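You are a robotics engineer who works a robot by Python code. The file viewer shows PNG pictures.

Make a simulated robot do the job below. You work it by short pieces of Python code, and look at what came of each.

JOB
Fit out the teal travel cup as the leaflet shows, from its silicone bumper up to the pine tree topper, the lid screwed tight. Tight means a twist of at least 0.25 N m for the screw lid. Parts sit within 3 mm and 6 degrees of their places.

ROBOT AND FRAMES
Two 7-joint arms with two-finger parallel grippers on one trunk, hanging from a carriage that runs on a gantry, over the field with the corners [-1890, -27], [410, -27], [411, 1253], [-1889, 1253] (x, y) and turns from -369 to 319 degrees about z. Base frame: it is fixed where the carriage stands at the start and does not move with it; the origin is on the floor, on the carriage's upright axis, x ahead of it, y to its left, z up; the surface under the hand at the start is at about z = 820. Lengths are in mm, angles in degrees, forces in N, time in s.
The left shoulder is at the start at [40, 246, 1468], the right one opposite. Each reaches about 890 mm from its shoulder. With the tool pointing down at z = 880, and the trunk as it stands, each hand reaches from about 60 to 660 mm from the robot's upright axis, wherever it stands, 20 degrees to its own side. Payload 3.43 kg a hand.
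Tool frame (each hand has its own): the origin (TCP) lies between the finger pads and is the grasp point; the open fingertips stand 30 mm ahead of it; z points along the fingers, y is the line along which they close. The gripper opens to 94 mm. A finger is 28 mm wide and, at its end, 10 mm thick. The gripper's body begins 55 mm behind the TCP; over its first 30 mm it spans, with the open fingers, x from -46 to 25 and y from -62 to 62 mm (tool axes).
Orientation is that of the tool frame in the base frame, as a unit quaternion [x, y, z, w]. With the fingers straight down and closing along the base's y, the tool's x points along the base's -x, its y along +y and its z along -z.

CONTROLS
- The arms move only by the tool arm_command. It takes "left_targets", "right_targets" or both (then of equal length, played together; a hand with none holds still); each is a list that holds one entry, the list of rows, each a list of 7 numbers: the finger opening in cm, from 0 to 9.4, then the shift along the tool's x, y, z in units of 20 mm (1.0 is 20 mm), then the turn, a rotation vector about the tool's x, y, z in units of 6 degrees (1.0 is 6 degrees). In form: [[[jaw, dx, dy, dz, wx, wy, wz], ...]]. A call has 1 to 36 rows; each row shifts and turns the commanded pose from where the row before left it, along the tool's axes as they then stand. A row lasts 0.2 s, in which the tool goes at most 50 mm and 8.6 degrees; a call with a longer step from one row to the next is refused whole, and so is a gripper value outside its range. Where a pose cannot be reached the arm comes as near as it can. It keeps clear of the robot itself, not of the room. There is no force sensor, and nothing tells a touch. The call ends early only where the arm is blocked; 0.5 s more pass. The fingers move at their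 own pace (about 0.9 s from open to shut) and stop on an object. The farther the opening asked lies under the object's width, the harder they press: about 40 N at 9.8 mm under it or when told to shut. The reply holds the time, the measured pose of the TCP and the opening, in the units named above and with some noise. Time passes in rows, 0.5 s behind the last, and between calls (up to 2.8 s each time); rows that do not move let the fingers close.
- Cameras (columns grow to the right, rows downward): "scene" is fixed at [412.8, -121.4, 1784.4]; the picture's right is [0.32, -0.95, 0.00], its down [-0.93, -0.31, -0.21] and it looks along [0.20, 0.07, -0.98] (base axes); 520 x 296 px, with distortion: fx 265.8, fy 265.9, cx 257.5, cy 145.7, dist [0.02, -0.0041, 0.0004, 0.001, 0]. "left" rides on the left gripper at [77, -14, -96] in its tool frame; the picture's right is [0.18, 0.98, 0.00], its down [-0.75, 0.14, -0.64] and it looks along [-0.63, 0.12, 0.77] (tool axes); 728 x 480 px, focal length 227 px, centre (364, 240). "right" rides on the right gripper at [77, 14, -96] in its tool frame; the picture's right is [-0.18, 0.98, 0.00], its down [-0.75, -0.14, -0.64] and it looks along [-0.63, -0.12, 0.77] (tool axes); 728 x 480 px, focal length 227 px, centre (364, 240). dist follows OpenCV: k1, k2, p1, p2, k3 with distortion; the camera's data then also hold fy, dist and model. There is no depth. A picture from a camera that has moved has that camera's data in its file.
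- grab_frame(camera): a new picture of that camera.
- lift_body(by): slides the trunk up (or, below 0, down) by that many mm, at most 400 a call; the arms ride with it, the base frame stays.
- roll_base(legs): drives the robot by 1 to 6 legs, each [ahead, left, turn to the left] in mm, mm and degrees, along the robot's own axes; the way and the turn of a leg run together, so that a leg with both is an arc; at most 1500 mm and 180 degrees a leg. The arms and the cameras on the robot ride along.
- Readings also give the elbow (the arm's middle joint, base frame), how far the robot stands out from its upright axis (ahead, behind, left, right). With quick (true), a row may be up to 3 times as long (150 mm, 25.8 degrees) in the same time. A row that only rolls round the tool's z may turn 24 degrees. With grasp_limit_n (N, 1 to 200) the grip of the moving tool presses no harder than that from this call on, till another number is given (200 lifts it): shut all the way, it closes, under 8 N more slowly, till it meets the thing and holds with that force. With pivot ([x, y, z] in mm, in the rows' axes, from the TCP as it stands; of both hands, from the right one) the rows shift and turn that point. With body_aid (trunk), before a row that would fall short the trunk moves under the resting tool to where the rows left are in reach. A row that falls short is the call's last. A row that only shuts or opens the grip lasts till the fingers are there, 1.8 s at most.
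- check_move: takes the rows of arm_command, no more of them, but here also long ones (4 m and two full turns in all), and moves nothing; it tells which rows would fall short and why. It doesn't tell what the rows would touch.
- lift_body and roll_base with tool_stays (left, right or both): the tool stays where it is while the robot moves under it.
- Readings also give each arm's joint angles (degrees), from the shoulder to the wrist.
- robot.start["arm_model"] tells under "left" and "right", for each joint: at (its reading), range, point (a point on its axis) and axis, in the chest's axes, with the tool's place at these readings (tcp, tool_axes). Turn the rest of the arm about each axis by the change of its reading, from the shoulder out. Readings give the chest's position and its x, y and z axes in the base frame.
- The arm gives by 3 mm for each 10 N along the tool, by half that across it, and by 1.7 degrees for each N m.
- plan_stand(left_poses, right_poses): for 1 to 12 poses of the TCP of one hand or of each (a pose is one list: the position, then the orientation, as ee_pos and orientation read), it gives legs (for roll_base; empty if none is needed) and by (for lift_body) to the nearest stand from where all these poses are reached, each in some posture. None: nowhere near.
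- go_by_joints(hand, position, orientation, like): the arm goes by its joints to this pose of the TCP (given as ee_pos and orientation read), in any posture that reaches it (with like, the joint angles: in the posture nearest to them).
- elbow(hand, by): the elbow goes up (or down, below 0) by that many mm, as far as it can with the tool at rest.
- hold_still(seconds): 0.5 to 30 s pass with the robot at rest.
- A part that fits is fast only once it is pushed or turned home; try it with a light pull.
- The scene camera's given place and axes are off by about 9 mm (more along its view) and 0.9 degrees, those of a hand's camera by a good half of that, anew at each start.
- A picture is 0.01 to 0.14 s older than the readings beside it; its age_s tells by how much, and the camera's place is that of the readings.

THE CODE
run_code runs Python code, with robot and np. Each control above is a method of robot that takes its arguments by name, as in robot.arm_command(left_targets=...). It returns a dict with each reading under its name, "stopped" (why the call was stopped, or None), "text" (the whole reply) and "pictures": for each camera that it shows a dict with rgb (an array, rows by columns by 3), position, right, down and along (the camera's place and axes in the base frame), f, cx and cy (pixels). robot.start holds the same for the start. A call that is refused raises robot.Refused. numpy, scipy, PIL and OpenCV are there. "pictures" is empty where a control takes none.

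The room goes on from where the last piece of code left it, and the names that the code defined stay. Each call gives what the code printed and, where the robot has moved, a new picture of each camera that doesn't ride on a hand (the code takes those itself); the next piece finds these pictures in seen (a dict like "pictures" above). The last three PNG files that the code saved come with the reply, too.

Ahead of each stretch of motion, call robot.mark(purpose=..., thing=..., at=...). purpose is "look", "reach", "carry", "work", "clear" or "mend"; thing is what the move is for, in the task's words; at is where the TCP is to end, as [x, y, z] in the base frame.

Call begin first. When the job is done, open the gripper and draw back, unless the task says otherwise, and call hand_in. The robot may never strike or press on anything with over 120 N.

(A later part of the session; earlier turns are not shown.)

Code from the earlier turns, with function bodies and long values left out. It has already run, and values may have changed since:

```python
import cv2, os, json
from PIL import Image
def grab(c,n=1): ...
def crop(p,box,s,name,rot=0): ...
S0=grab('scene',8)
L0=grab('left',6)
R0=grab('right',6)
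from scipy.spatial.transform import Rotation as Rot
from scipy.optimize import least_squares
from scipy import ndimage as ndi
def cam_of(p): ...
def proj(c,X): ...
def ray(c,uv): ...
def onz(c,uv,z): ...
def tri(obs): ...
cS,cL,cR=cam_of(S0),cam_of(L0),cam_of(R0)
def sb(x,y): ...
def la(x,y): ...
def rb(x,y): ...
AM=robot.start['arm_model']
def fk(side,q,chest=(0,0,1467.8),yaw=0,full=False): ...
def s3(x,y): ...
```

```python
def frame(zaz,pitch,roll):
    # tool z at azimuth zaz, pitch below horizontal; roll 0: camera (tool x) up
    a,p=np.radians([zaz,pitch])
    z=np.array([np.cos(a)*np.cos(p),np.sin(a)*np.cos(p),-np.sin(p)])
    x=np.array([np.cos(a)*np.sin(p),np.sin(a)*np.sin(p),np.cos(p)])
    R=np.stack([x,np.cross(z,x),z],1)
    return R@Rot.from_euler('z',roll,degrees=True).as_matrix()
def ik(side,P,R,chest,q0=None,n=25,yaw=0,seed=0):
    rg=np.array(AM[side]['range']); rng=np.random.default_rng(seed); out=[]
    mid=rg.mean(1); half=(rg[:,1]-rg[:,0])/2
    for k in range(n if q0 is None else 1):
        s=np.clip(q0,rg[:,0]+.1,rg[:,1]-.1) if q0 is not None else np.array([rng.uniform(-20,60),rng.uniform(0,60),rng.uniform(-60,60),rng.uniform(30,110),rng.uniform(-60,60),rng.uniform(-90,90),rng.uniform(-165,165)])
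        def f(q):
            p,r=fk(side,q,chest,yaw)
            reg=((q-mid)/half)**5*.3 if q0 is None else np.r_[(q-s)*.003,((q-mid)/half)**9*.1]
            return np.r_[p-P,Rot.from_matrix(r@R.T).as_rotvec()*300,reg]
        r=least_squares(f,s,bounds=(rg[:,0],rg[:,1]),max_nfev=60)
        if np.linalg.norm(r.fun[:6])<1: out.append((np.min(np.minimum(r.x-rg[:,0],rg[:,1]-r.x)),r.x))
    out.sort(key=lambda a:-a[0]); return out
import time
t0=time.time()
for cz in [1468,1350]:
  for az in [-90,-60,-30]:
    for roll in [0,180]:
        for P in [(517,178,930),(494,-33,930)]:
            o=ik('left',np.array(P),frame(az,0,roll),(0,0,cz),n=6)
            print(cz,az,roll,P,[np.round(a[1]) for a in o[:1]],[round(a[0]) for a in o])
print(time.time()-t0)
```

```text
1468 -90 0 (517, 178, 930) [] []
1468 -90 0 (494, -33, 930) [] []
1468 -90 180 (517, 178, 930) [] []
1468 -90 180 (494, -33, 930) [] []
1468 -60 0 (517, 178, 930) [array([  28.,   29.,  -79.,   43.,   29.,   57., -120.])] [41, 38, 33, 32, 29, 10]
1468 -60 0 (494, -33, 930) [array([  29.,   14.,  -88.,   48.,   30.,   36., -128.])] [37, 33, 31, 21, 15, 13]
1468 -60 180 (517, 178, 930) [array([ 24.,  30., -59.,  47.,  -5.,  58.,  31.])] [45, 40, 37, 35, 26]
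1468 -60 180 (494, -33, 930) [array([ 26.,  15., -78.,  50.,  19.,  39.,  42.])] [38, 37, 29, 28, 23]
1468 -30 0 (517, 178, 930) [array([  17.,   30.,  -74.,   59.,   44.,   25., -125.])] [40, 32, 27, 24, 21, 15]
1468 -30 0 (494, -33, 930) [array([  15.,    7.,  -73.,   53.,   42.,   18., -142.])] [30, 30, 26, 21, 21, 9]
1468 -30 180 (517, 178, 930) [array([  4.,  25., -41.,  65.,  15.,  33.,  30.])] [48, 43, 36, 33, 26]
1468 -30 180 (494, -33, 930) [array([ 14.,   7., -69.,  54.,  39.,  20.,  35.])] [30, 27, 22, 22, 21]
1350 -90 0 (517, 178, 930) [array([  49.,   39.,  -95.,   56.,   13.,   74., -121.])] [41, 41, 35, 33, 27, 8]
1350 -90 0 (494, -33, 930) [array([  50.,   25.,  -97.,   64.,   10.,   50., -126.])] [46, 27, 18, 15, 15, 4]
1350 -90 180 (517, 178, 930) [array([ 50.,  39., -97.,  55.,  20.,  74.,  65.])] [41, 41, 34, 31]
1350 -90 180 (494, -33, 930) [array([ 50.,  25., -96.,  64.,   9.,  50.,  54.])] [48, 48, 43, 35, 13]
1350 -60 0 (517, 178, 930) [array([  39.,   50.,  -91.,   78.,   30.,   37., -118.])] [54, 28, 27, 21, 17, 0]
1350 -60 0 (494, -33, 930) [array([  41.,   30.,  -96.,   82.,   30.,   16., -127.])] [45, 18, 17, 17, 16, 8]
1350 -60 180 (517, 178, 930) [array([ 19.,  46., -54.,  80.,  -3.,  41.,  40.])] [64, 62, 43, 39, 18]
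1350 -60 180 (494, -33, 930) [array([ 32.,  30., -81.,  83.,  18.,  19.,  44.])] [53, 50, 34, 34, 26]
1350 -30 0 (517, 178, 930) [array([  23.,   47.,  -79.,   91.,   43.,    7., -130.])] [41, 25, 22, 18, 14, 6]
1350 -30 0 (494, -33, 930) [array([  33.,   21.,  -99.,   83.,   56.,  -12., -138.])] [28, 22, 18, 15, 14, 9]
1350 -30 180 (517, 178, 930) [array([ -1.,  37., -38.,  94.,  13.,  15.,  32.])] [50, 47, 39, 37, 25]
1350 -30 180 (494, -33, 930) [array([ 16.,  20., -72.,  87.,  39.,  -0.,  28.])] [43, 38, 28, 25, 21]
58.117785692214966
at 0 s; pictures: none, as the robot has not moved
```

```python
def _rod(a,th):
    K=np.array([[0,-a[2],a[1]],[a[2],0,-a[0]],[-a[1],a[0],0]]); return np.eye(3)+np.sin(th)*K+(1-np.cos(th))*K@K
MM={s:dict(ax=np.array(AM[s]['axis'])/np.linalg.norm(AM[s]['axis'],axis=1)[:,None],pt=np.array(AM[s]['point']),at=np.array(AM[s]['at']),tcp=np.array(AM[s]['tcp']),Rt=np.array(AM[s]['tool_axes']).T,rg=np.array(AM[s]['range'])) for s in ['left','right']}
def fkj(side,q,chest):
    m=MM[side]; R=np.eye(3); t=np.array(chest,float); pts=np.zeros((7,3)); ax=np.zeros((7,3))
    for i in range(7):
        pts[i]=R@m['pt'][i]+t; ax[i]=R@m['ax'][i]
        Ri=_rod(m['ax'][i],np.radians(q[i]-m['at'][i])); t=R@(m['pt'][i]-Ri@m['pt'][i])+t; R=R@Ri
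    P=R@m['tcp']+t; J=np.vstack([np.cross(ax,P-pts).T,ax.T*300])*np.pi/180
    return P,R@m['Rt'],J,pts
def ik1(side,P,R,chest,q0,it=40,null=0.):
    rg=MM[side]['rg']; q=np.array(q0,float); mid=rg.mean(1); half=(rg[:,1]-rg[:,0])/2
    for k in range(it):
        p,r,J,pts=fkj(side,q,chest); e=np.r_[P-p,cv2.Rodrigues(R@r.T)[0].ravel()*300]
        if np.linalg.norm(e)<.05 and (null==0 or k>15): break
        Jp=J.T@np.linalg.inv(J@J.T+.01*np.eye(6)); d=Jp@e
        if null: d+=(np.eye(7)-Jp@J)@(-null*((q-mid)/half)**5)
        d*=min(1,15/np.abs(d).max()); q=np.clip(q+d,rg[:,0],rg[:,1])
    p,r,J,pts=fkj(side,q,chest); e=np.r_[P-p,cv2.Rodrigues(R@r.T)[0].ravel()*300]
    return q,np.linalg.norm(e),pts
def iks(side,P,R,chest,n=20):
    rng=np.random.default_rng(0); rg=MM[side]['rg']; out=[]
    for k in range(n):
        s=[rng.uniform(-20,60),rng.uniform(0,60),rng.uniform(-80,80),rng.uniform(30,110),rng.uniform(-60,60),rng.uniform(-90,90),rng.uniform(-165,165)]
        q,e,pts=ik1(side,np.array(P,float),R,chest,s)
        if e<1: out.append((np.min(np.minimum(q-rg[:,0],rg[:,1]-q)),q,pts))
    out.sort(key=lambda a:-a[0]); return out
from scipy.spatial.transform import Slerp
def rows_from(P0,R0_,poses):
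    # poses: list of (P,R,jaw_mm)
    rows=[]; P,R=np.array(P0,float),R0_
    for Pn,Rn,j in poses:
        d=R.T@(np.array(Pn)-P)/20; w=np.degrees(Rot.from_matrix(R.T@Rn).as_rotvec())/6
        rows.append([float(j)/10]+[float(v) for v in d]+[float(v) for v in w]); P,R=np.array(Pn,float),Rn
    return rows
def seg(P0,Ra,P1,Rb,j0,j1=None,vs=35,ws=8,n=None):
    P0=np.array(P0,float);P1=np.array(P1,float); j1=j0 if j1 is None else j1
    rv=Rot.from_matrix(Ra.T@Rb).as_rotvec()
    if n is None: n=int(max(1,np.ceil(np.linalg.norm(P1-P0)/vs),np.ceil(np.degrees(np.linalg.norm(rv))/ws)))
    return [(P0+(P1-P0)*k/n,Ra@Rot.from_rotvec(rv*k/n).as_matrix(),j0+(j1-j0)*k/n) for k in range(1,n+1)]
ST=dict(robot.start)
def pose(side,r=None):
    r=r or ST
    return np.array(r[side+'_ee_pos'],float),Rot.from_quat(r[side+'_orientation']).as_matrix()
Pl,Rl=pose('left')
Rg=frame(-60,0,0)
print(np.degrees(Rot.from_matrix(Rl.T@Rg).as_rotvec()))
ps=seg(Pl,Rl,(460,280,1050),Rg,94)+seg((460,280,1050),Rg,(460,280,930),Rg,94)+seg((460,280,930),Rg,(517,178,930),Rg,94)
print(len(ps))
r=robot.check_move(left_targets=[rows_from(Pl,Rl,ps)])
print(r)
```

```text
[ 90.8   52.32 -90.62]
26
{'stopped': None, 'text': "left hand would fall short: row 1, 2, 3, 4, 5, 6, 7, 8, 9, 10, 11, 12, 13, 14, 15, 16, 17, 18, 22, 23, 24, 25, 26 (row 1: the arm would meet the robot's body; short by 4.0 mm and 3.0 degrees; another posture of the arm reaches the last pose; with body_aid the robot looks for a place from which the rows are in reach)", 'left hand would fall short': "row 1, 2, 3, 4, 5, 6, 7, 8, 9, 10, 11, 12, 13, 14, 15, 16, 17, 18, 22, 23, 24, 25, 26 (row 1: the arm would meet the robot's body; short by 4.0 mm and 3.0 degrees; another posture of the arm reaches the last pose; with body_aid the robot looks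 for a place from which the rows are in reach)", 'pictures': {}}
at 0 s; pictures: scene
```

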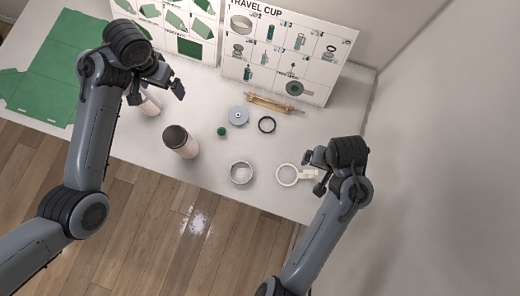

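```python
def circ(c,r,ang,Rm=None):
    a=np.radians(np.array(ang,float)); q=np.stack([r*np.cos(a),r*np.sin(a),0*a],1)
    return np.array(c,float)+(q if Rm is None else q@Rm.T)
def samp(im,uv):
    return np.stack([ndi.map_coordinates(im[...,k],[uv[...,1],uv[...,0]],order=1,mode='nearest') for k in range(3)],-1)
def edges(p,uv,nrm,w,pol=0,thr=3):
    s=np.arange(-w-.5,w+.51,.25); g=uv[:,None]+nrm[:,None]*s[None,:,None]
    v=samp(p['f32'],g); v=ndi.gaussian_filter1d(v,1.6,axis=1,mode='nearest'); d=np.gradient(v,axis=1)*4
    m=np.linalg.norm(d,axis=2)/1.732 if pol==0 else pol*d.mean(2)
    k=np.argmax(m[:,1:-1],1)+1; i=np.arange(len(k)); a,b,c=m[i,k-1],m[i,k],m[i,k+1]
    off=np.clip(.5*(a-c)/(a-2*b+c-1e-9),-1,1); e=uv+nrm*(s[k]+off*.25)[:,None]
    H,W=p['f32'].shape[:2]
    ok=(b>thr)&(b>=a)&(b>=c)&(e[:,0]>1)&(e[:,0]<W-2)&(e[:,1]>1)&(e[:,1]<H-2)
    return e,ok
def circ_res(cam,c,r,e,Rm=None):
    n=np.array([0,0,1.]) if Rm is None else Rm[:,2]; Rm_=np.eye(3) if Rm is None else Rm
    d=ray(cam,e); X=cam['t']+d*(((np.array(c)-cam['t'])@n)/(d@n))[:,None]
    q=(X-c)@Rm_; a=np.degrees(np.arctan2(q[:,1],q[:,0]))
    for it in range(2):
        u=proj(cam,circ(c,r,a,Rm)); t=(proj(cam,circ(c,r,a+.1,Rm))-u)/.1
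        a=a+np.clip(((e-u)*t).sum(1)/(t*t).sum(1),-20,20)
    u=proj(cam,circ(c,r,a,Rm)); t=proj(cam,circ(c,r,a+.1,Rm))-u; t/=np.linalg.norm(t,axis=1)[:,None]
    return (e-u)[:,0]*t[:,1]-(e-u)[:,1]*t[:,0]
def track(p,cam,c,r,rng=(0,360),ws=(3,2,1.2),pol=0,thr=3,step=4,fixr=False,Rm=None):
    c=np.array(c,float); rngs=rng if isinstance(rng,list) else [rng]
    ang=np.concatenate([np.arange(a,b,step) for a,b in rngs]); B=np.eye(3) if Rm is None else Rm
    for w in ws:
        u=proj(cam,circ(c,r,ang,Rm)); t=proj(cam,circ(c,r,ang+.1,Rm))-u; t/=np.linalg.norm(t,axis=1)[:,None]
        n=np.stack([t[:,1],-t[:,0]],1); n*=np.sign(((proj(cam,circ(c,r+.1,ang,Rm))-u)*n).sum(1))[:,None]
        e,ok=edges(p,u,n,w,pol,thr); e=e[ok]; c0=c.copy(); r0=r
        f=lambda x: circ_res(cam,c0+B[:,0]*x[0]+B[:,1]*x[1],r0 if fixr else r0+x[2],e,Rm)
        s=least_squares(f,[0,0,0.],loss='cauchy',f_scale=.4); c=c0+B[:,0]*s.x[0]+B[:,1]*s.x[1]; r=r0 if fixr else r0+s.x[2]
    good=np.abs(s.fun)<.7
    return dict(c=c,r=r,e=e[good],rms=float(np.sqrt(np.mean(s.fun[good]**2))),n=int(good.sum()),N=len(ang))
def show(p,box,s,name,pts=(),curves=(),rot=0,gain=1):
    x0,y0,x1,y1=box; im=np.clip(p['f32'][y0:y1,x0:x1]*gain,0,255).astype(np.uint8)
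    im=cv2.resize(im,None,fx=s,fy=s,interpolation=cv2.INTER_CUBIC).copy()
    T=lambda u:((np.atleast_2d(u)-[x0,y0]+.5)*s-.5)
    for cu in curves: cv2.polylines(im,[np.round(np.clip(T(cu),-5000,5000)*8).astype(np.int32)],False,(0,200,255),1,cv2.LINE_AA,3)
    for e in pts:
        for u in T(e): cv2.circle(im,(int(round(u[0])),int(round(u[1]))),2,(255,0,0),-1)
    im=Image.fromarray(im)
    if rot: im=im.rotate(rot,expand=True)
    im.save(name)
V={'S0':S0,'L0':L0,'R0':R0}; C0={'S0':cS,'L0':cL,'R0':cR}
OBS=[]
def add(v,name,uv,z,r,**k):
    t=track(V[v],C0[v],onz(C0[v],uv,z)[0],r,**k); OBS.append((v,name,t['e'])); print(v,name,t['c'],round(t['r'],2),round(t['rms'],2),t['n'],t['N']); return t
add('S0','ring_o',sb(1205,733),828,42,pol=-1,rng=(-40,260),ws=(1.5,1))
add('S0','ring_i',sb(1205,733),828,33,pol=1,ws=(1.5,1))
add('R0','ring_o',rb(354,353),828,41,pol=-1,rng=(-40,260))
add('R0','ring_i',rb(354,356),828,33,pol=1)
add('S0','lid_o',sb(863,319),838,37,ws=(1.5,1))
add('L0','lid_o',la(173,557),838,37)
add('R0','lid_o',rb(1040,688),838,37)
add('S0','seal_o',sb(1065,382),828,32,pol=1,ws=(1.5,1))
add('L0','seal_o',(168.5,126),828,32,pol=1,rng=(-130,50))
add('R0','seal_o',rb(697,743),828,32,pol=1,rng=(-10,130))
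add('S0','cup_o',sb(420,466),1000,36,pol=1,ws=(1.5,1))
add('S0','bump_o',sb(885,717),852,40,pol=-1,ws=(1.5,1))
show(S0,(150,90,330,200),8,'a.png',[e for v,n,e in OBS if v=='S0'])
show(L0,(120,0,400,190),5,'b.png',[e for v,n,e in OBS if v=='L0'])
show(R0,(330,0,728,280),4,'c.png',[e for v,n,e in OBS if v=='R0'])
```

```text
S0 ring_o [ 540.53 -189.61  828.  ] 41.28 0.11 75 75
S0 ring_i [ 540.53 -189.38  828.  ] 34.72 0.12 90 90
R0 ring_o [ 547.48 -201.97  828.  ] 41.8 0.15 75 75
R0 ring_i [ 547.41 -201.95  828.  ] 34.95 0.26 90 90
S0 lid_o [693.52  49.79 838.  ] 38.71 0.33 79 90
L0 lid_o [682.94  28.42 838.  ] 38.34 0.29 82 90
R0 lid_o [699.17  42.54 838.  ] 39.2 0.26 81 90
S0 seal_o [694.61 -63.17 828.  ] 34.26 0.1 90 90
L0 seal_o [686.9  -88.74 828.  ] 34.24 0.14 45 45
R0 seal_o [705.46 -68.7  828.  ] 34.01 0.13 35 35
S0 cup_o [ 519.22  179.69 1000.  ] 38.45 0.3 90 90
S0 bump_o [494.55 -30.09 852.  ] 42.34 0.15 77 90
at 0 s; pictures: a.png, b.png, c.png
```

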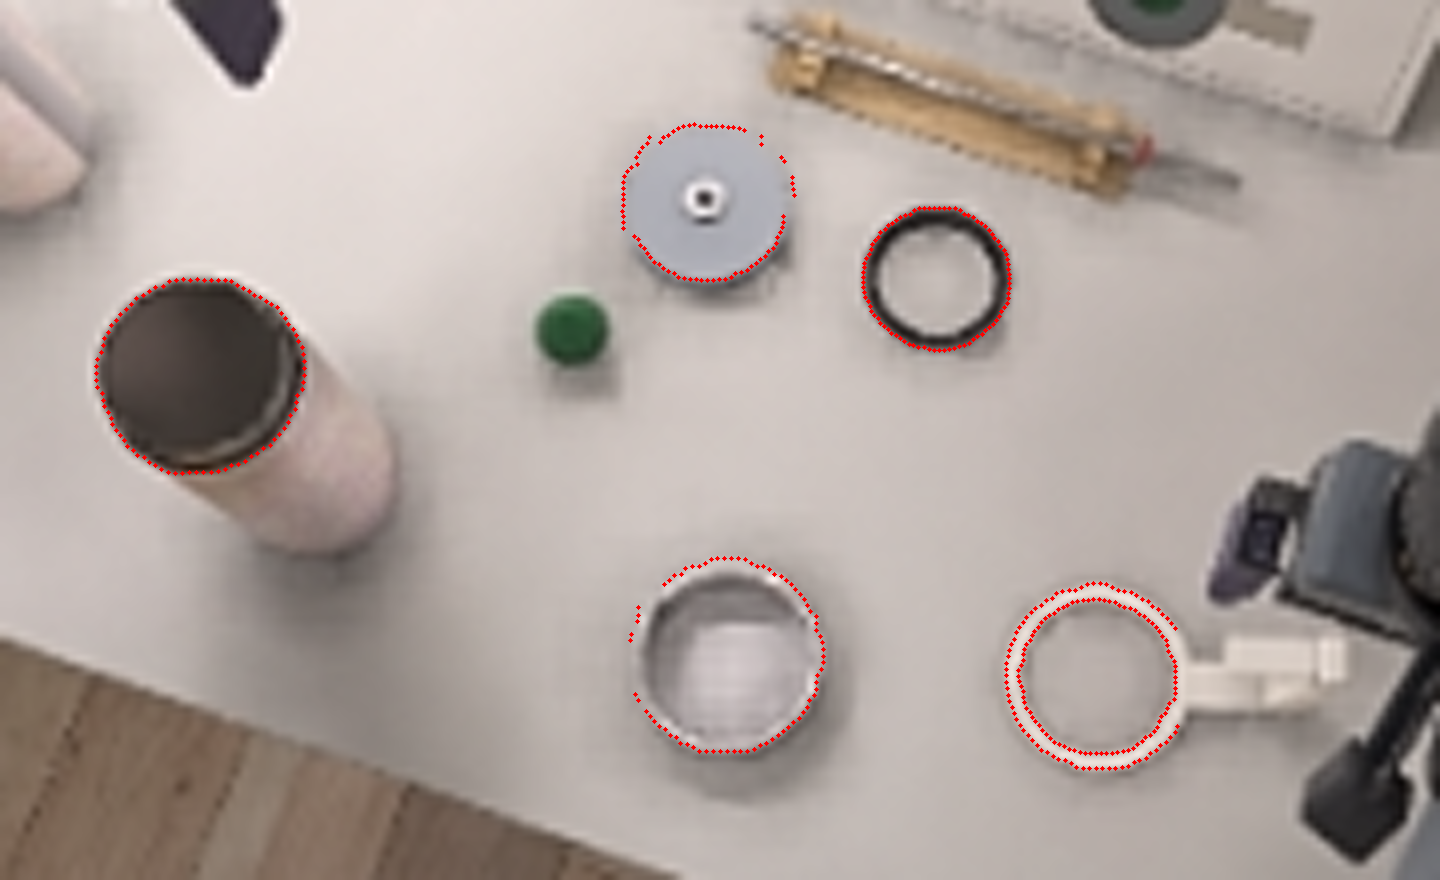

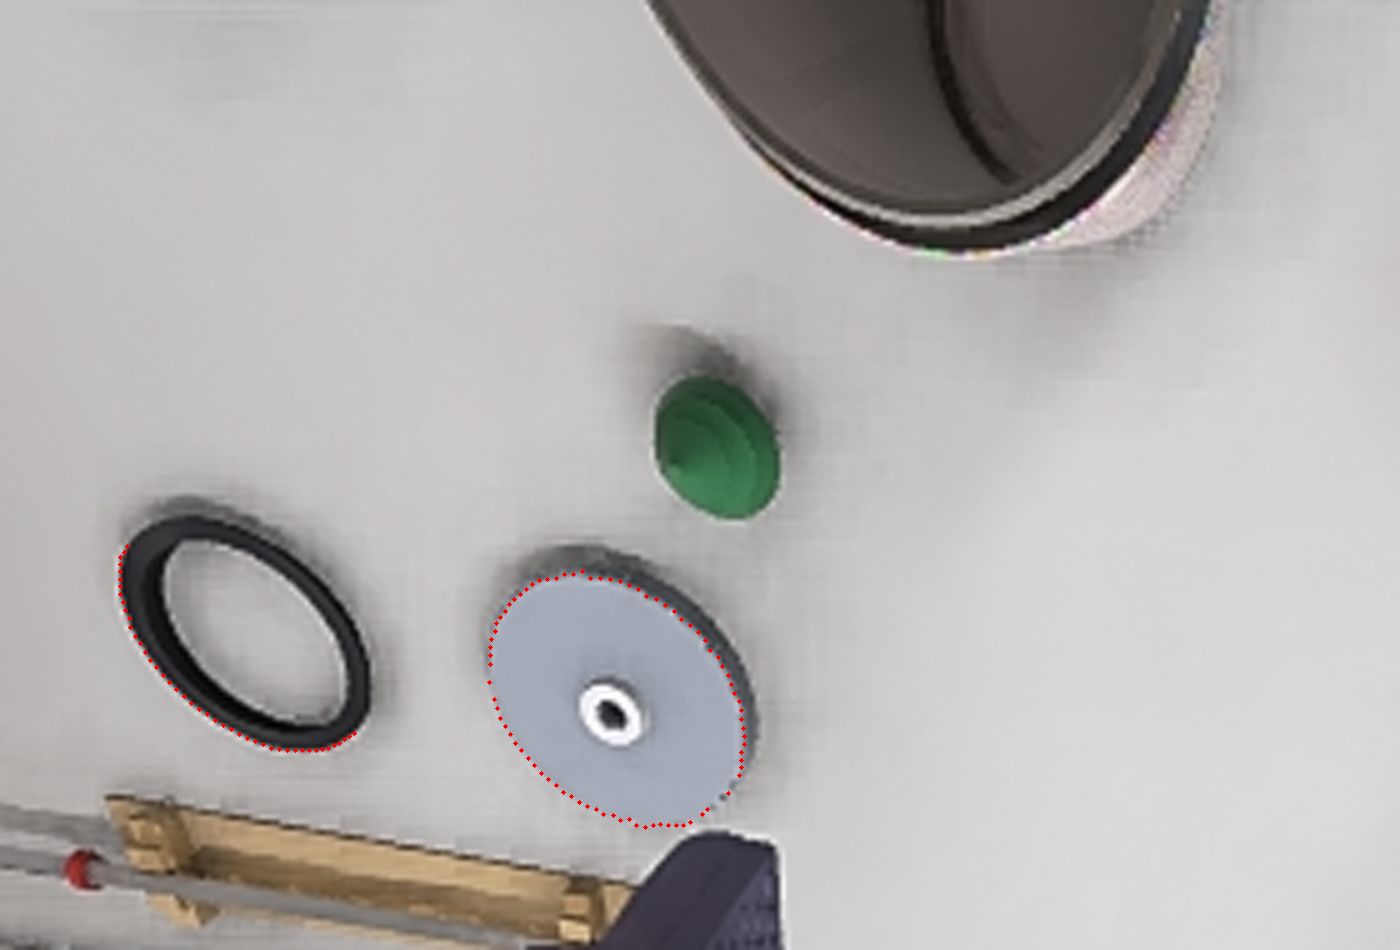

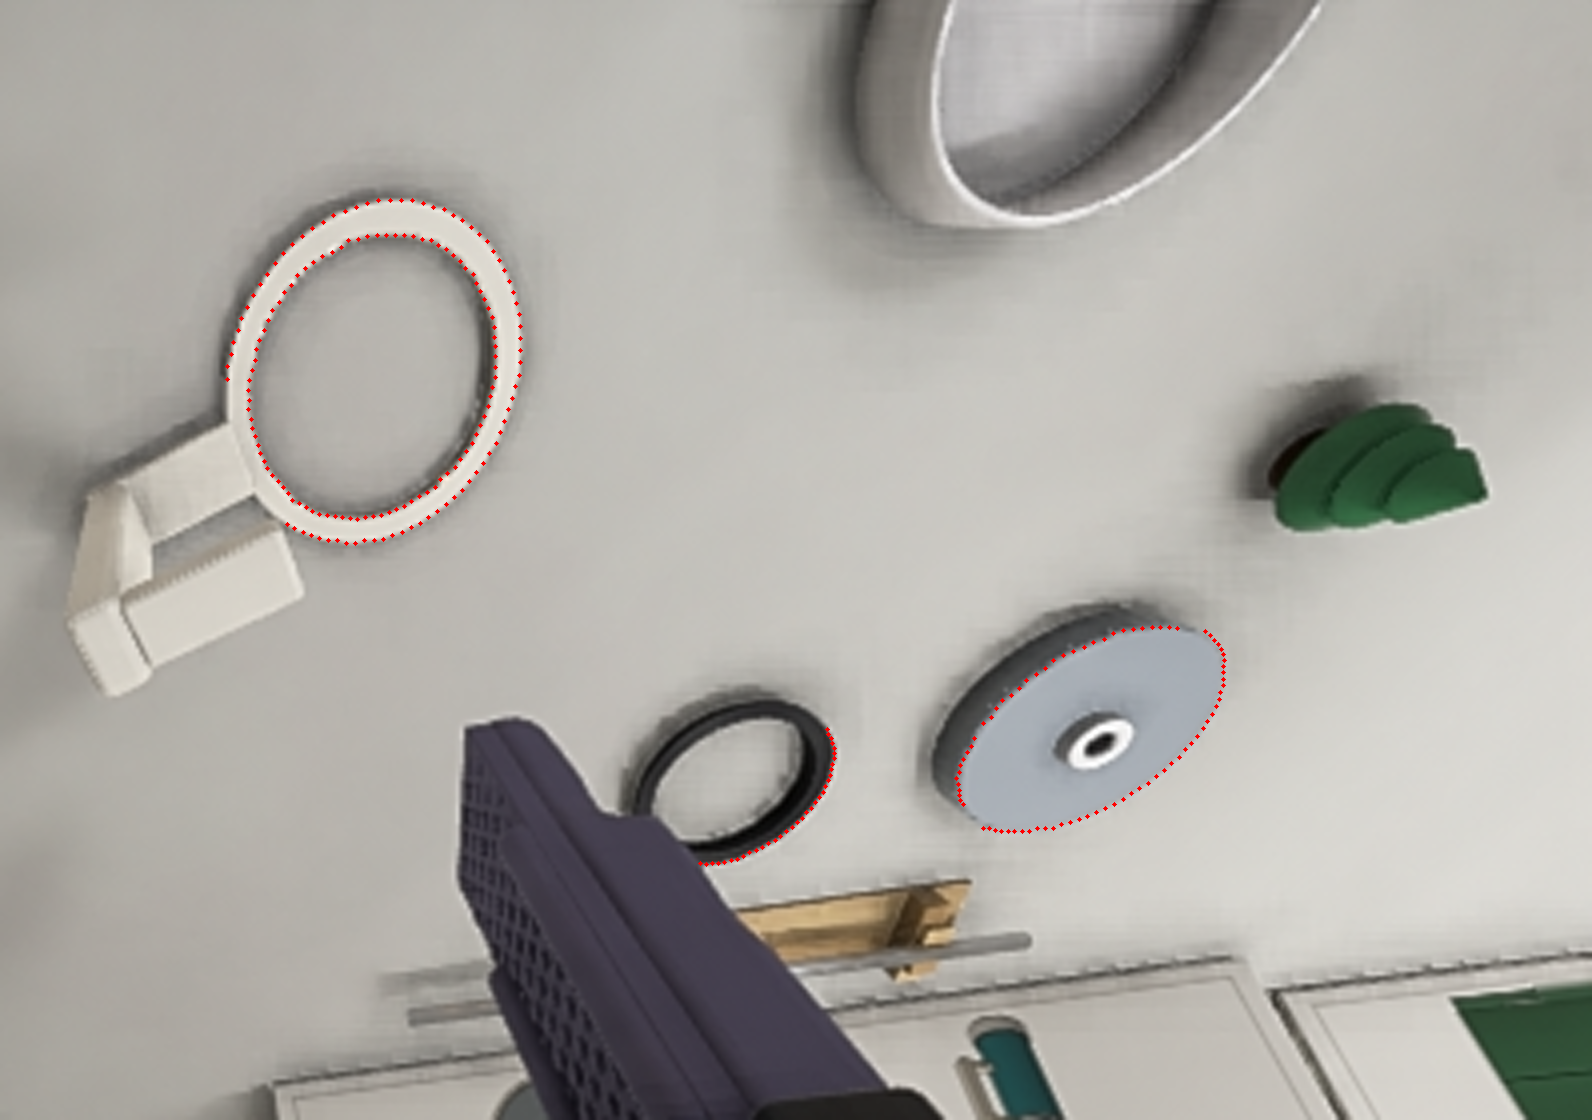

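```python
def grab(c,n=6,npose=0):
    ims=[];ps=[]
    for i in range(max(n,npose)):
        r=robot.grab_frame(camera=c); p=r['pictures'][c]; ims.append(p['rgb'].astype(np.float32)); ps.append(np.r_[p['position'],p['right'],p['down'],p['along']])
    p=dict(p); p['f32']=np.mean(ims,0); p['rgb']=np.clip(p['f32']+.5,0,255).astype(np.uint8)
    m=np.mean(ps,0); p['position'],p['right'],p['down'],p['along']=m[:3],m[3:6],m[6:9],m[9:]; p['sd']=np.std(ps,0); p['text']=r['text']
    return p
a=grab('left',20); b=grab('right',20)
np.set_printoptions(precision=4)
print(a['text']); print(a['position'],a['sd'],a['right'],a['along']); print(b['position'],b['sd'],b['right'],b['along'])
np.set_printoptions(precision=2)
L0,R0=a,b; V.update(L0=a,R0=b); cL,cR=cam_of(a),cam_of(b); C0.update(L0=cL,R0=cR)
show(L0,(90,150,570,400),3,'a.png',gain=2.2)
show(R0,(150,160,630,410),3,'b.png',gain=2.2)
```

```text
taken
[ 537.1  196.9 1217.7] [0. 0. 0. 0. 0. 0. 0. 0. 0. 0. 0. 0.] [-0.1844  0.9829  0.0004] [ 0.631   0.1187 -0.7666]
[ 494.1 -260.6 1135.7] [0. 0. 0. 0. 0. 0. 0. 0. 0. 0. 0. 0.] [0.1849 0.9828 0.0004] [ 0.631  -0.1183 -0.7668]
at 0 s; pictures: a.png, b.png
```

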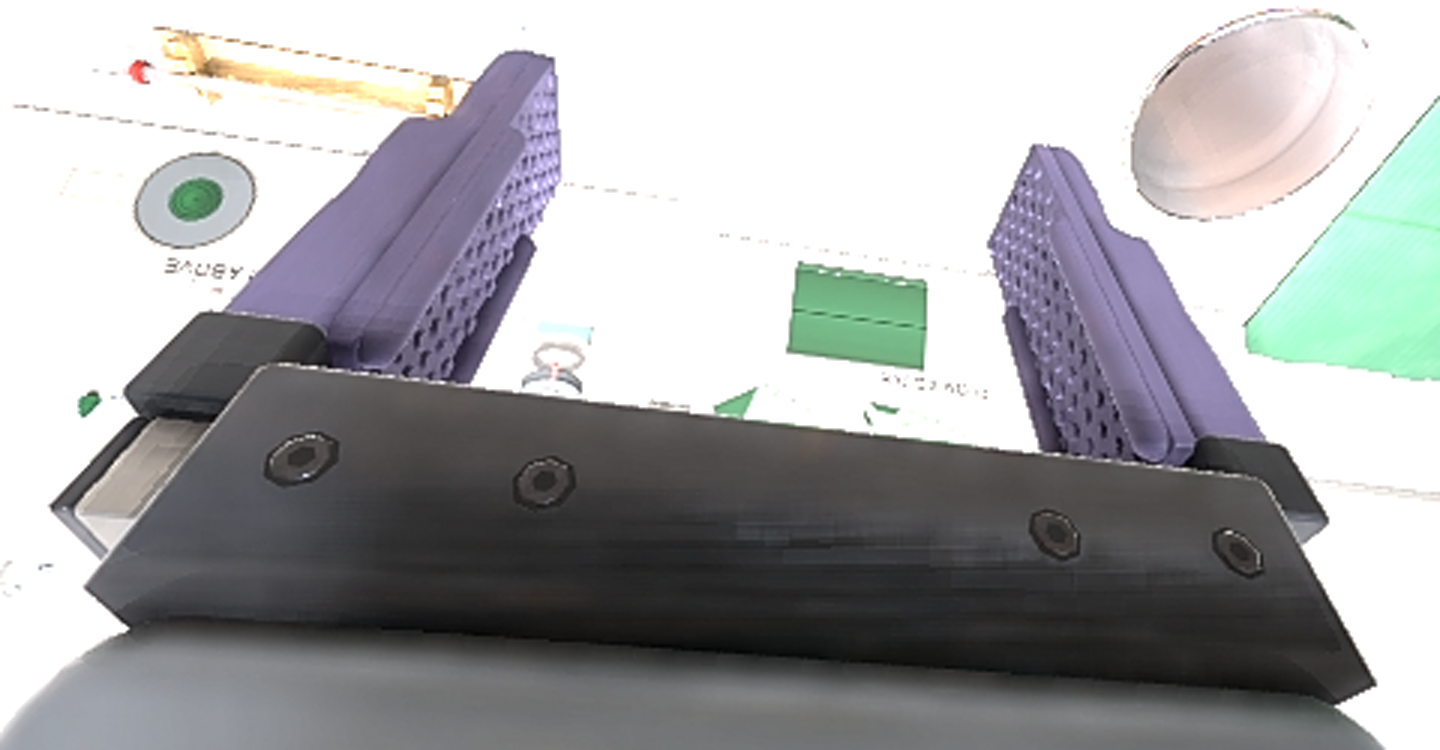

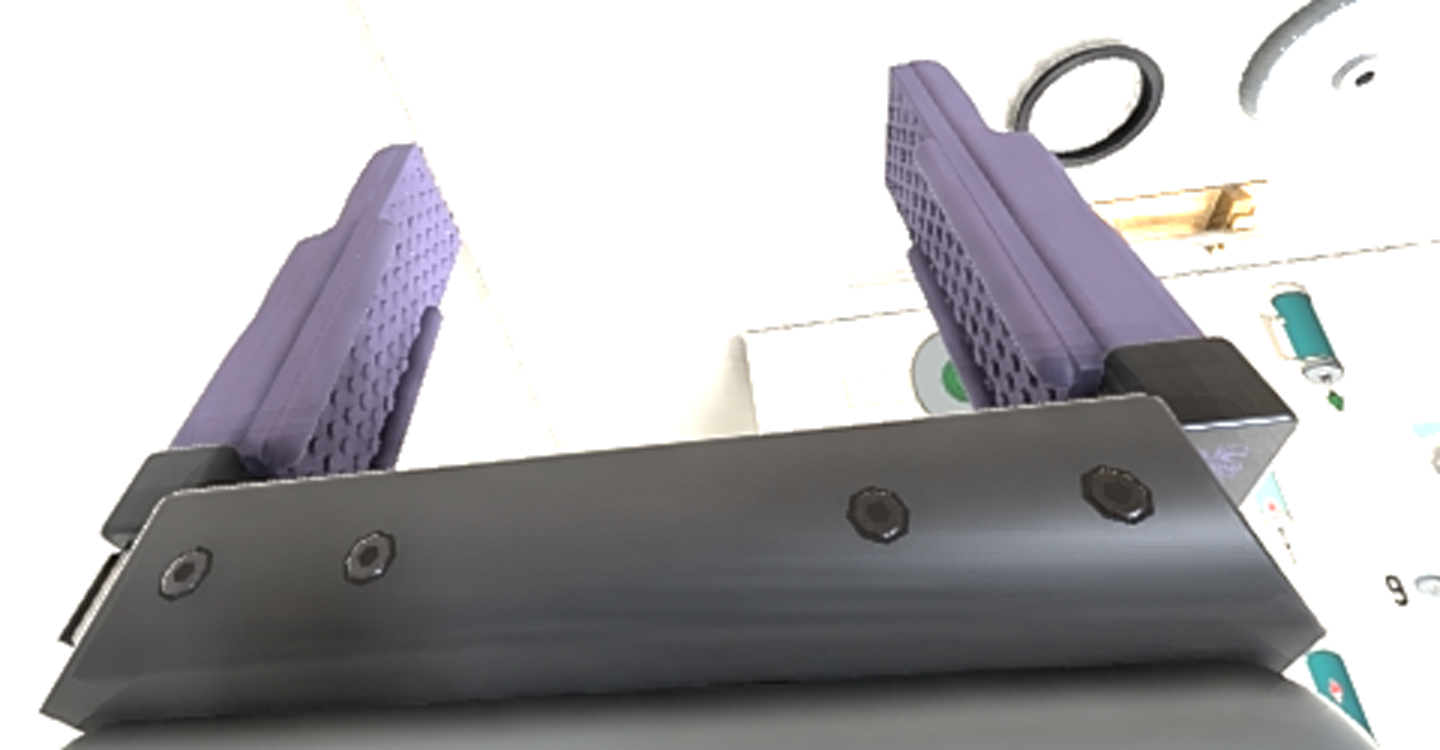

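```python
def gl(x,y): return (90+(x+.5)/3-.5,150+(y+.5)/3-.5)
def gr(x,y): return (150+(x+.5)/3-.5,160+(y+.5)/3-.5)
GF={'left':[gl(*u) for u in [(301,459),(544,482),(1055,534),(1239,552),(258,366),(1268,481),(85,587),(1375,683),(553,57),(560,185),(1035,146),(988,243)]],
    'right':[gr(*u) for u in [(186,572),(370,557),(878,514),(1118,494),(165,495),(1163,397),(40,710),(1326,632),(415,145),(461,240),(890,68),(886,183)]]}
def nominal(side):
    s=-1 if side=='left' else 1
    al=np.array([-.631,-s*.1185,.7667]); rt=np.array([-s*.1846,.9828,0]); al/=np.linalg.norm(al); rt-=al*(rt@al); rt/=np.linalg.norm(rt)
    return np.stack([rt,np.cross(al,rt),al],1),np.array([77,14.*s,-96])
NOM={s:nominal(s) for s in ['left','right']}
def tcp_of(c,side):
    Rm,tm=NOM[side]; R=c['R']@Rm.T; return c['t']-R@tm,R
def corr(c,d):
    c=dict(c); c['t']=c['t']+c['R']@d[:3]; c['R']=c['R']@Rot.from_rotvec(np.radians(d[3:6])).as_matrix(); return c
def toolcam(side,d):
    Rm,tm=NOM[side]; return corr(dict(R=Rm,t=tm,f=227.2,fy=227.2,cx=364.,cy=240.,dist=None),d)
SIDE={'S':'scene','L':'left','R':'right'}
PAR={'scene':np.zeros(6),'left':np.zeros(6),'right':np.zeros(6),'grip':np.array([25,40,20,-62,25,45,-55,25,50,-85,10.,0])}
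PRI={'scene':(np.zeros(6),np.array([6,6,10,.6,.6,.6])),'left':(np.zeros(6),np.array([3.5,3.5,4,.4,.4,.4])),'right':(np.zeros(6),np.array([3.5,3.5,4,.4,.4,.4])),
     'grip':(PAR['grip'].copy(),np.array([3,50,50,50,3,50,2,10,50,50,5,.4]))}
def gripts(g):
    xs,y1,y2,zs,xc,yc,zc,xd,yd,zd,w,e=g; h=47+e
    return np.array([[xs,-y1,zs],[xs,-y2,zs],[xs,y2,zs],[xs,y1,zs],[xc,-yc,zc],[xc,yc,zc],[xd,-yd,zd],[xd,yd,zd],[w,-h,30],[-w,-h,30],[w,h,30],[-w,h,30]])
def par(n,v,sd=None):
    PAR[n]=np.atleast_1d(np.array(v,float))
    if sd is not None: PRI[n]=(PAR[n].copy(),np.atleast_1d(np.array(sd,float)))
def cam(v,Q=None):
    Q=Q or PAR; c=corr(C0[v],Q[SIDE[v[0]]])
    if 'n'+v in Q: c['t']=c['t']+Q['n'+v][:3]; c['R']=Rot.from_rotvec(np.radians(Q['n'+v][3:])).as_matrix()@c['R']
    return c
def newview(v,p):
    V[v]=p; C0[v]=cam_of(p)
    if v[0]!='S': par('n'+v,np.zeros(6),[.7,.7,.7,.05,.05,.05])
newview('L0',L0); newview('R0',R0)
par('zt',820,3)
par('ring',[543,-198]); par('ring_d',[8,41.5,34.8],[3,5,5])
par('lid',[690,40]); par('lid_d',[18,38.5,5],[5,5,3])
par('seal',[695,-70]); par('seal_d',[8,34],[3,5])
par('bump',[494,-36]); par('bump_d',[32,42],[10,5])
CIR={'ring_o':lambda Q:(np.r_[Q['ring'],Q['zt']+Q['ring_d'][0]],Q['ring_d'][1]),
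     'ring_i':lambda Q:(np.r_[Q['ring'],Q['zt']+Q['ring_d'][0]],Q['ring_d'][2]),
     'lid_o':lambda Q:(np.r_[Q['lid'],Q['zt']+Q['lid_d'][0]],Q['lid_d'][1]),
     'seal_o':lambda Q:(np.r_[Q['seal'],Q['zt']+Q['seal_d'][0]],Q['seal_d'][1]),
     'bump_o':lambda Q:(np.r_[Q['bump'],Q['zt']+Q['bump_d'][0]],Q['bump_d'][1])}
add('R0','bump_o',rb(1120,0),852,42,pol=-1,rng=(-70,50),ws=(8,4,2,1))
PTS=[]; PF={}
def pt(name,obs,fn=None,sd=.6):
    if fn is None and name not in PF:
        par('p_'+name,tri([(cam(v),np.array(u)) for v,u in obs])[0]); fn=lambda Q,n='p_'+name:Q[n]
    if fn is not None: PF[name]=fn
    for v,u in obs: PTS.append((v,name,np.array(u,float),sd))
pt('hole',[('S0',sb(861,313)),('L0',la(169,571)),('R0',rb(1045,707))],lambda Q:np.r_[Q['lid'],Q['zt']+Q['lid_d'][0]+Q['lid_d'][2]],.4)
pt('tip',[('L0',la(222,374)),('R0',rb(1412,467))],sd=.8)
pt('strawL',[('S0',sb(901,160)),('R0',rb(978,892))],sd=.8)
pt('strawR',[('S0',sb(1330,300)),('R0',rb(388,966)),('L0',(104.5,168.5))],sd=.8)
pt('collar',[('S0',sb(1245,270)),('L0',(136.3,173.2))])
par('bR',[830,-250]); par('bL',[830,160])
pt('bR',[('S0',s3(972,320)),('L0',(89,185)),('R0',(398,271))],lambda Q:np.r_[Q['bR'],Q['zt']+1],1)
pt('bL',[('S0',s3(663,228)),('L0',(317,216)),('R0',(641,240))],lambda Q:np.r_[Q['bL'],Q['zt']+1],1)
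EXTRA=[]
def bundle(free=None,verbose=True):
    keys=[k for k in PAR if free is None or k in free]; idx=np.cumsum([0]+[len(PAR[k]) for k in keys])
    def unp(x):
        Q=dict(PAR); Q.update({k:x[idx[i]:idx[i+1]] for i,k in enumerate(keys)}); return Q
    def res(x,det=False):
        Q=unp(x); out=[]; cs={v:cam(v,Q) for v in C0}
        for k in keys:
            if k in PRI: out.append(('pri '+k,(Q[k]-PRI[k][0])/PRI[k][1],1))
        for s in GF: out.append(('grip '+s,(proj(toolcam(s,Q[s]),gripts(Q['grip']))-GF[s]).ravel(),1/np.repeat([.4]*4+[1]*4+[.8]*4,2)))
        for v,n,e in OBS:
            if n in CIR and len(e)>3:
                e=e[::max(1,len(e)//24)]; cc=CIR[n](Q); out.append((v+' '+n,circ_res(cs[v],cc[0],cc[1],e,*cc[2:]),1/.6))
        for v,n,u,sd in PTS: out.append((v+' '+n,proj(cs[v],PF[n](Q))[0]-u,1/sd))
        for n,fn,sd in EXTRA: out.append((n,np.atleast_1d(fn(Q,cs)),1/sd))
        return out if det else np.concatenate([r*w for n,r,w in out])
    s=least_squares(res,np.concatenate([PAR[k] for k in keys]),loss='soft_l1',x_scale='jac',max_nfev=25)
    PAR.update(unp(s.x)); sd=np.sqrt(np.diag(np.linalg.pinv(s.jac.T@s.jac)))
    if verbose:
        for i,k in enumerate(keys): print(k,PAR[k],'+-',sd[idx[i]:idx[i+1]])
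        print('; '.join(f'{n} {np.sqrt(np.mean(r**2)):.2f}' for n,r,w in res(s.x,True) if not n.startswith('pri')))
t0=time.time(); bundle(); print(time.time()-t0)
```

```text
R0 bump_o [498.16 -41.02 852.  ] 41.03 0.24 29 30
scene [ 4.69  1.52 -0.07 -0.09  0.3  -0.59] +- [6.86 5.22 5.76 0.32 0.41 0.25]
left [ 4.42  0.88  1.85 -0.6   0.48 -0.12] +- [0.45 0.95 2.24 0.36 0.2  0.11]
right [-1.71 -2.99  1.83  0.38 -0.04 -0.06] +- [0.53 0.87 2.23 0.32 0.2  0.19]
grip [ 23.98  40.09  21.96 -64.41  23.54  48.06 -55.9   24.3   46.94 -75.01  13.49   1.53] +- [1.37 1.36 0.74 1.47 1.4  1.65 1.42 1.58 1.67 1.61 0.39 0.78]
nL0 [ 2.63  1.93 -0.02  0.09 -0.05  0.06] +- [2.63 3.02 0.68 0.13 0.08 0.09]
nR0 [-0.47  1.99  0.15  0.11  0.06  0.03] +- [0.91 3.05 0.69 0.17 0.09 0.06]
zt [820.73] +- [2.66]
ring [ 542.96 -200.76] +- [2.   2.95]
ring_d [ 4.04 41.69 34.86] +- [3.12 0.45 0.38]
lid [691.63  39.71] +- [2.67 2.71]
lid_d [17.31 38.46  5.73] +- [2.38 0.31 0.6 ]
seal [694.55 -73.26] +- [2.66 2.74]
seal_d [11.33 33.72] +- [2.37 0.34]
bump [493.4  -40.14] +- [2.11 2.85]
bump_d [28.79 41.44] +- [2.82 0.47]
p_tip [613.51  79.93 868.68] +- [2.57 4.01 3.74]
p_strawL [780.05  51.59 844.36] +- [4.61 4.64 4.86]
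p_strawR [ 779.45 -193.96  843.23] +- [3.39 3.17 3.43]
p_collar [ 770.72 -139.03  860.15] +- [14.08 10.39 28.35]
bR [ 834.11 -257.37] +- [3.72 4.31]
bL [826.18 164.33] +- [4.03 4.36]
grip left 0.67; grip right 1.30; S0 ring_o 0.15; S0 ring_i 0.15; R0 ring_o 0.15; R0 ring_i 0.24; S0 lid_o 0.35; L0 lid_o 0.30; R0 lid_o 0.30; S0 seal_o 0.22; L0 seal_o 0.13; R0 seal_o 0.19; S0 bump_o 0.45; R0 bump_o 0.26; S0 hole 0.22; L0 hole 0.29; R0 hole 0.09; L0 tip 2.04; R0 tip 0.16; S0 strawL 0.34; R0 strawL 0.07; S0 strawR 0.42; R0 strawR 0.27; L0 strawR 0.25; S0 collar 1.19; L0 collar 3.96; S0 bR 0.61; L0 bR 2.05; R0 bR 0.94; S0 bL 0.52; L0 bL 0.89; R0 bL 3.96
23.845582485198975
at 0 s; pictures: none, as the robot has not moved
```

```python
def add(v,name,c,r,keep=True,**k):
    t=track(V[v],cam(v),c,r,**k)
    if keep:
        OBS[:]=[o for o in OBS if not (o[0]==v and o[1]==name)]; OBS.append((v,name,t['e']))
    print(v,name,t['c'],round(t['r'],2),round(t['rms'],2),t['n'],t['N']); return t
zt=PAR['zt'][0]
for z in [990,1000,1010,1020]:
    e=[o[2] for o in OBS if o[1]=='cup_o'][0]
    s=least_squares(lambda x:circ_res(cam('S0'),np.r_[x[:2],z],x[2],e),[519,175,38]); 
    eL=np.array([la(*u) for u in [(290,118),(340,165),(400,195),(460,201),(520,185),(570,145),(610,90),(645,20)]])
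    X=onz(cam('L0'),eL,z); print(z,s.x,np.linalg.norm(X[:,:2]-s.x[:2],axis=1))
t=add('S0','cup_b',np.r_[515,170,zt+2],37,keep=False,rng=(-170,-40),ws=(3,2,1),fixr=True)
print(onz(cam('L0'),[la(1228,755)],960),onz(cam('L0'),[la(1000,520)],zt))
t2=add('L0','tum',onz(cam('L0'),[la(1225,750)],960)[0],36,keep=False,ws=(8,5,3,2))
show(S0,(155,115,215,170),18,'a.png',[t['e']],[proj(cam('S0'),circ(t['c'],37,range(0,361,5)))])
show(R0,(335,35,475,185),7,'b.png')
show(S0,(270,155,325,195),22,'c.png')
```

```text
990 [518.14 172.8   38.7 ] [44.21 41.14 36.98 32.5  28.46 25.32 24.24 25.95]
1000 [516.81 169.03  38.21] [39.85 38.15 35.73 33.12 30.98 29.26 28.78 30.13]
1010 [515.49 165.26  37.73] [36.25 36.06 35.43 34.58 34.03 33.39 33.33 34.41]
1020 [514.16 161.5   37.24] [33.63 35.01 36.09 36.77 37.5  37.65 37.88 38.76]
S0 cup_b [513.8  170.26 822.73] 37 0.18 33 33
[[639.56 406.45 960.  ]] [[615.61 362.51 820.73]]
L0 tum [644.66 407.29 960.  ] 49.19 0.26 62 90
at 0 s; pictures: a.png, b.png, c.png
```

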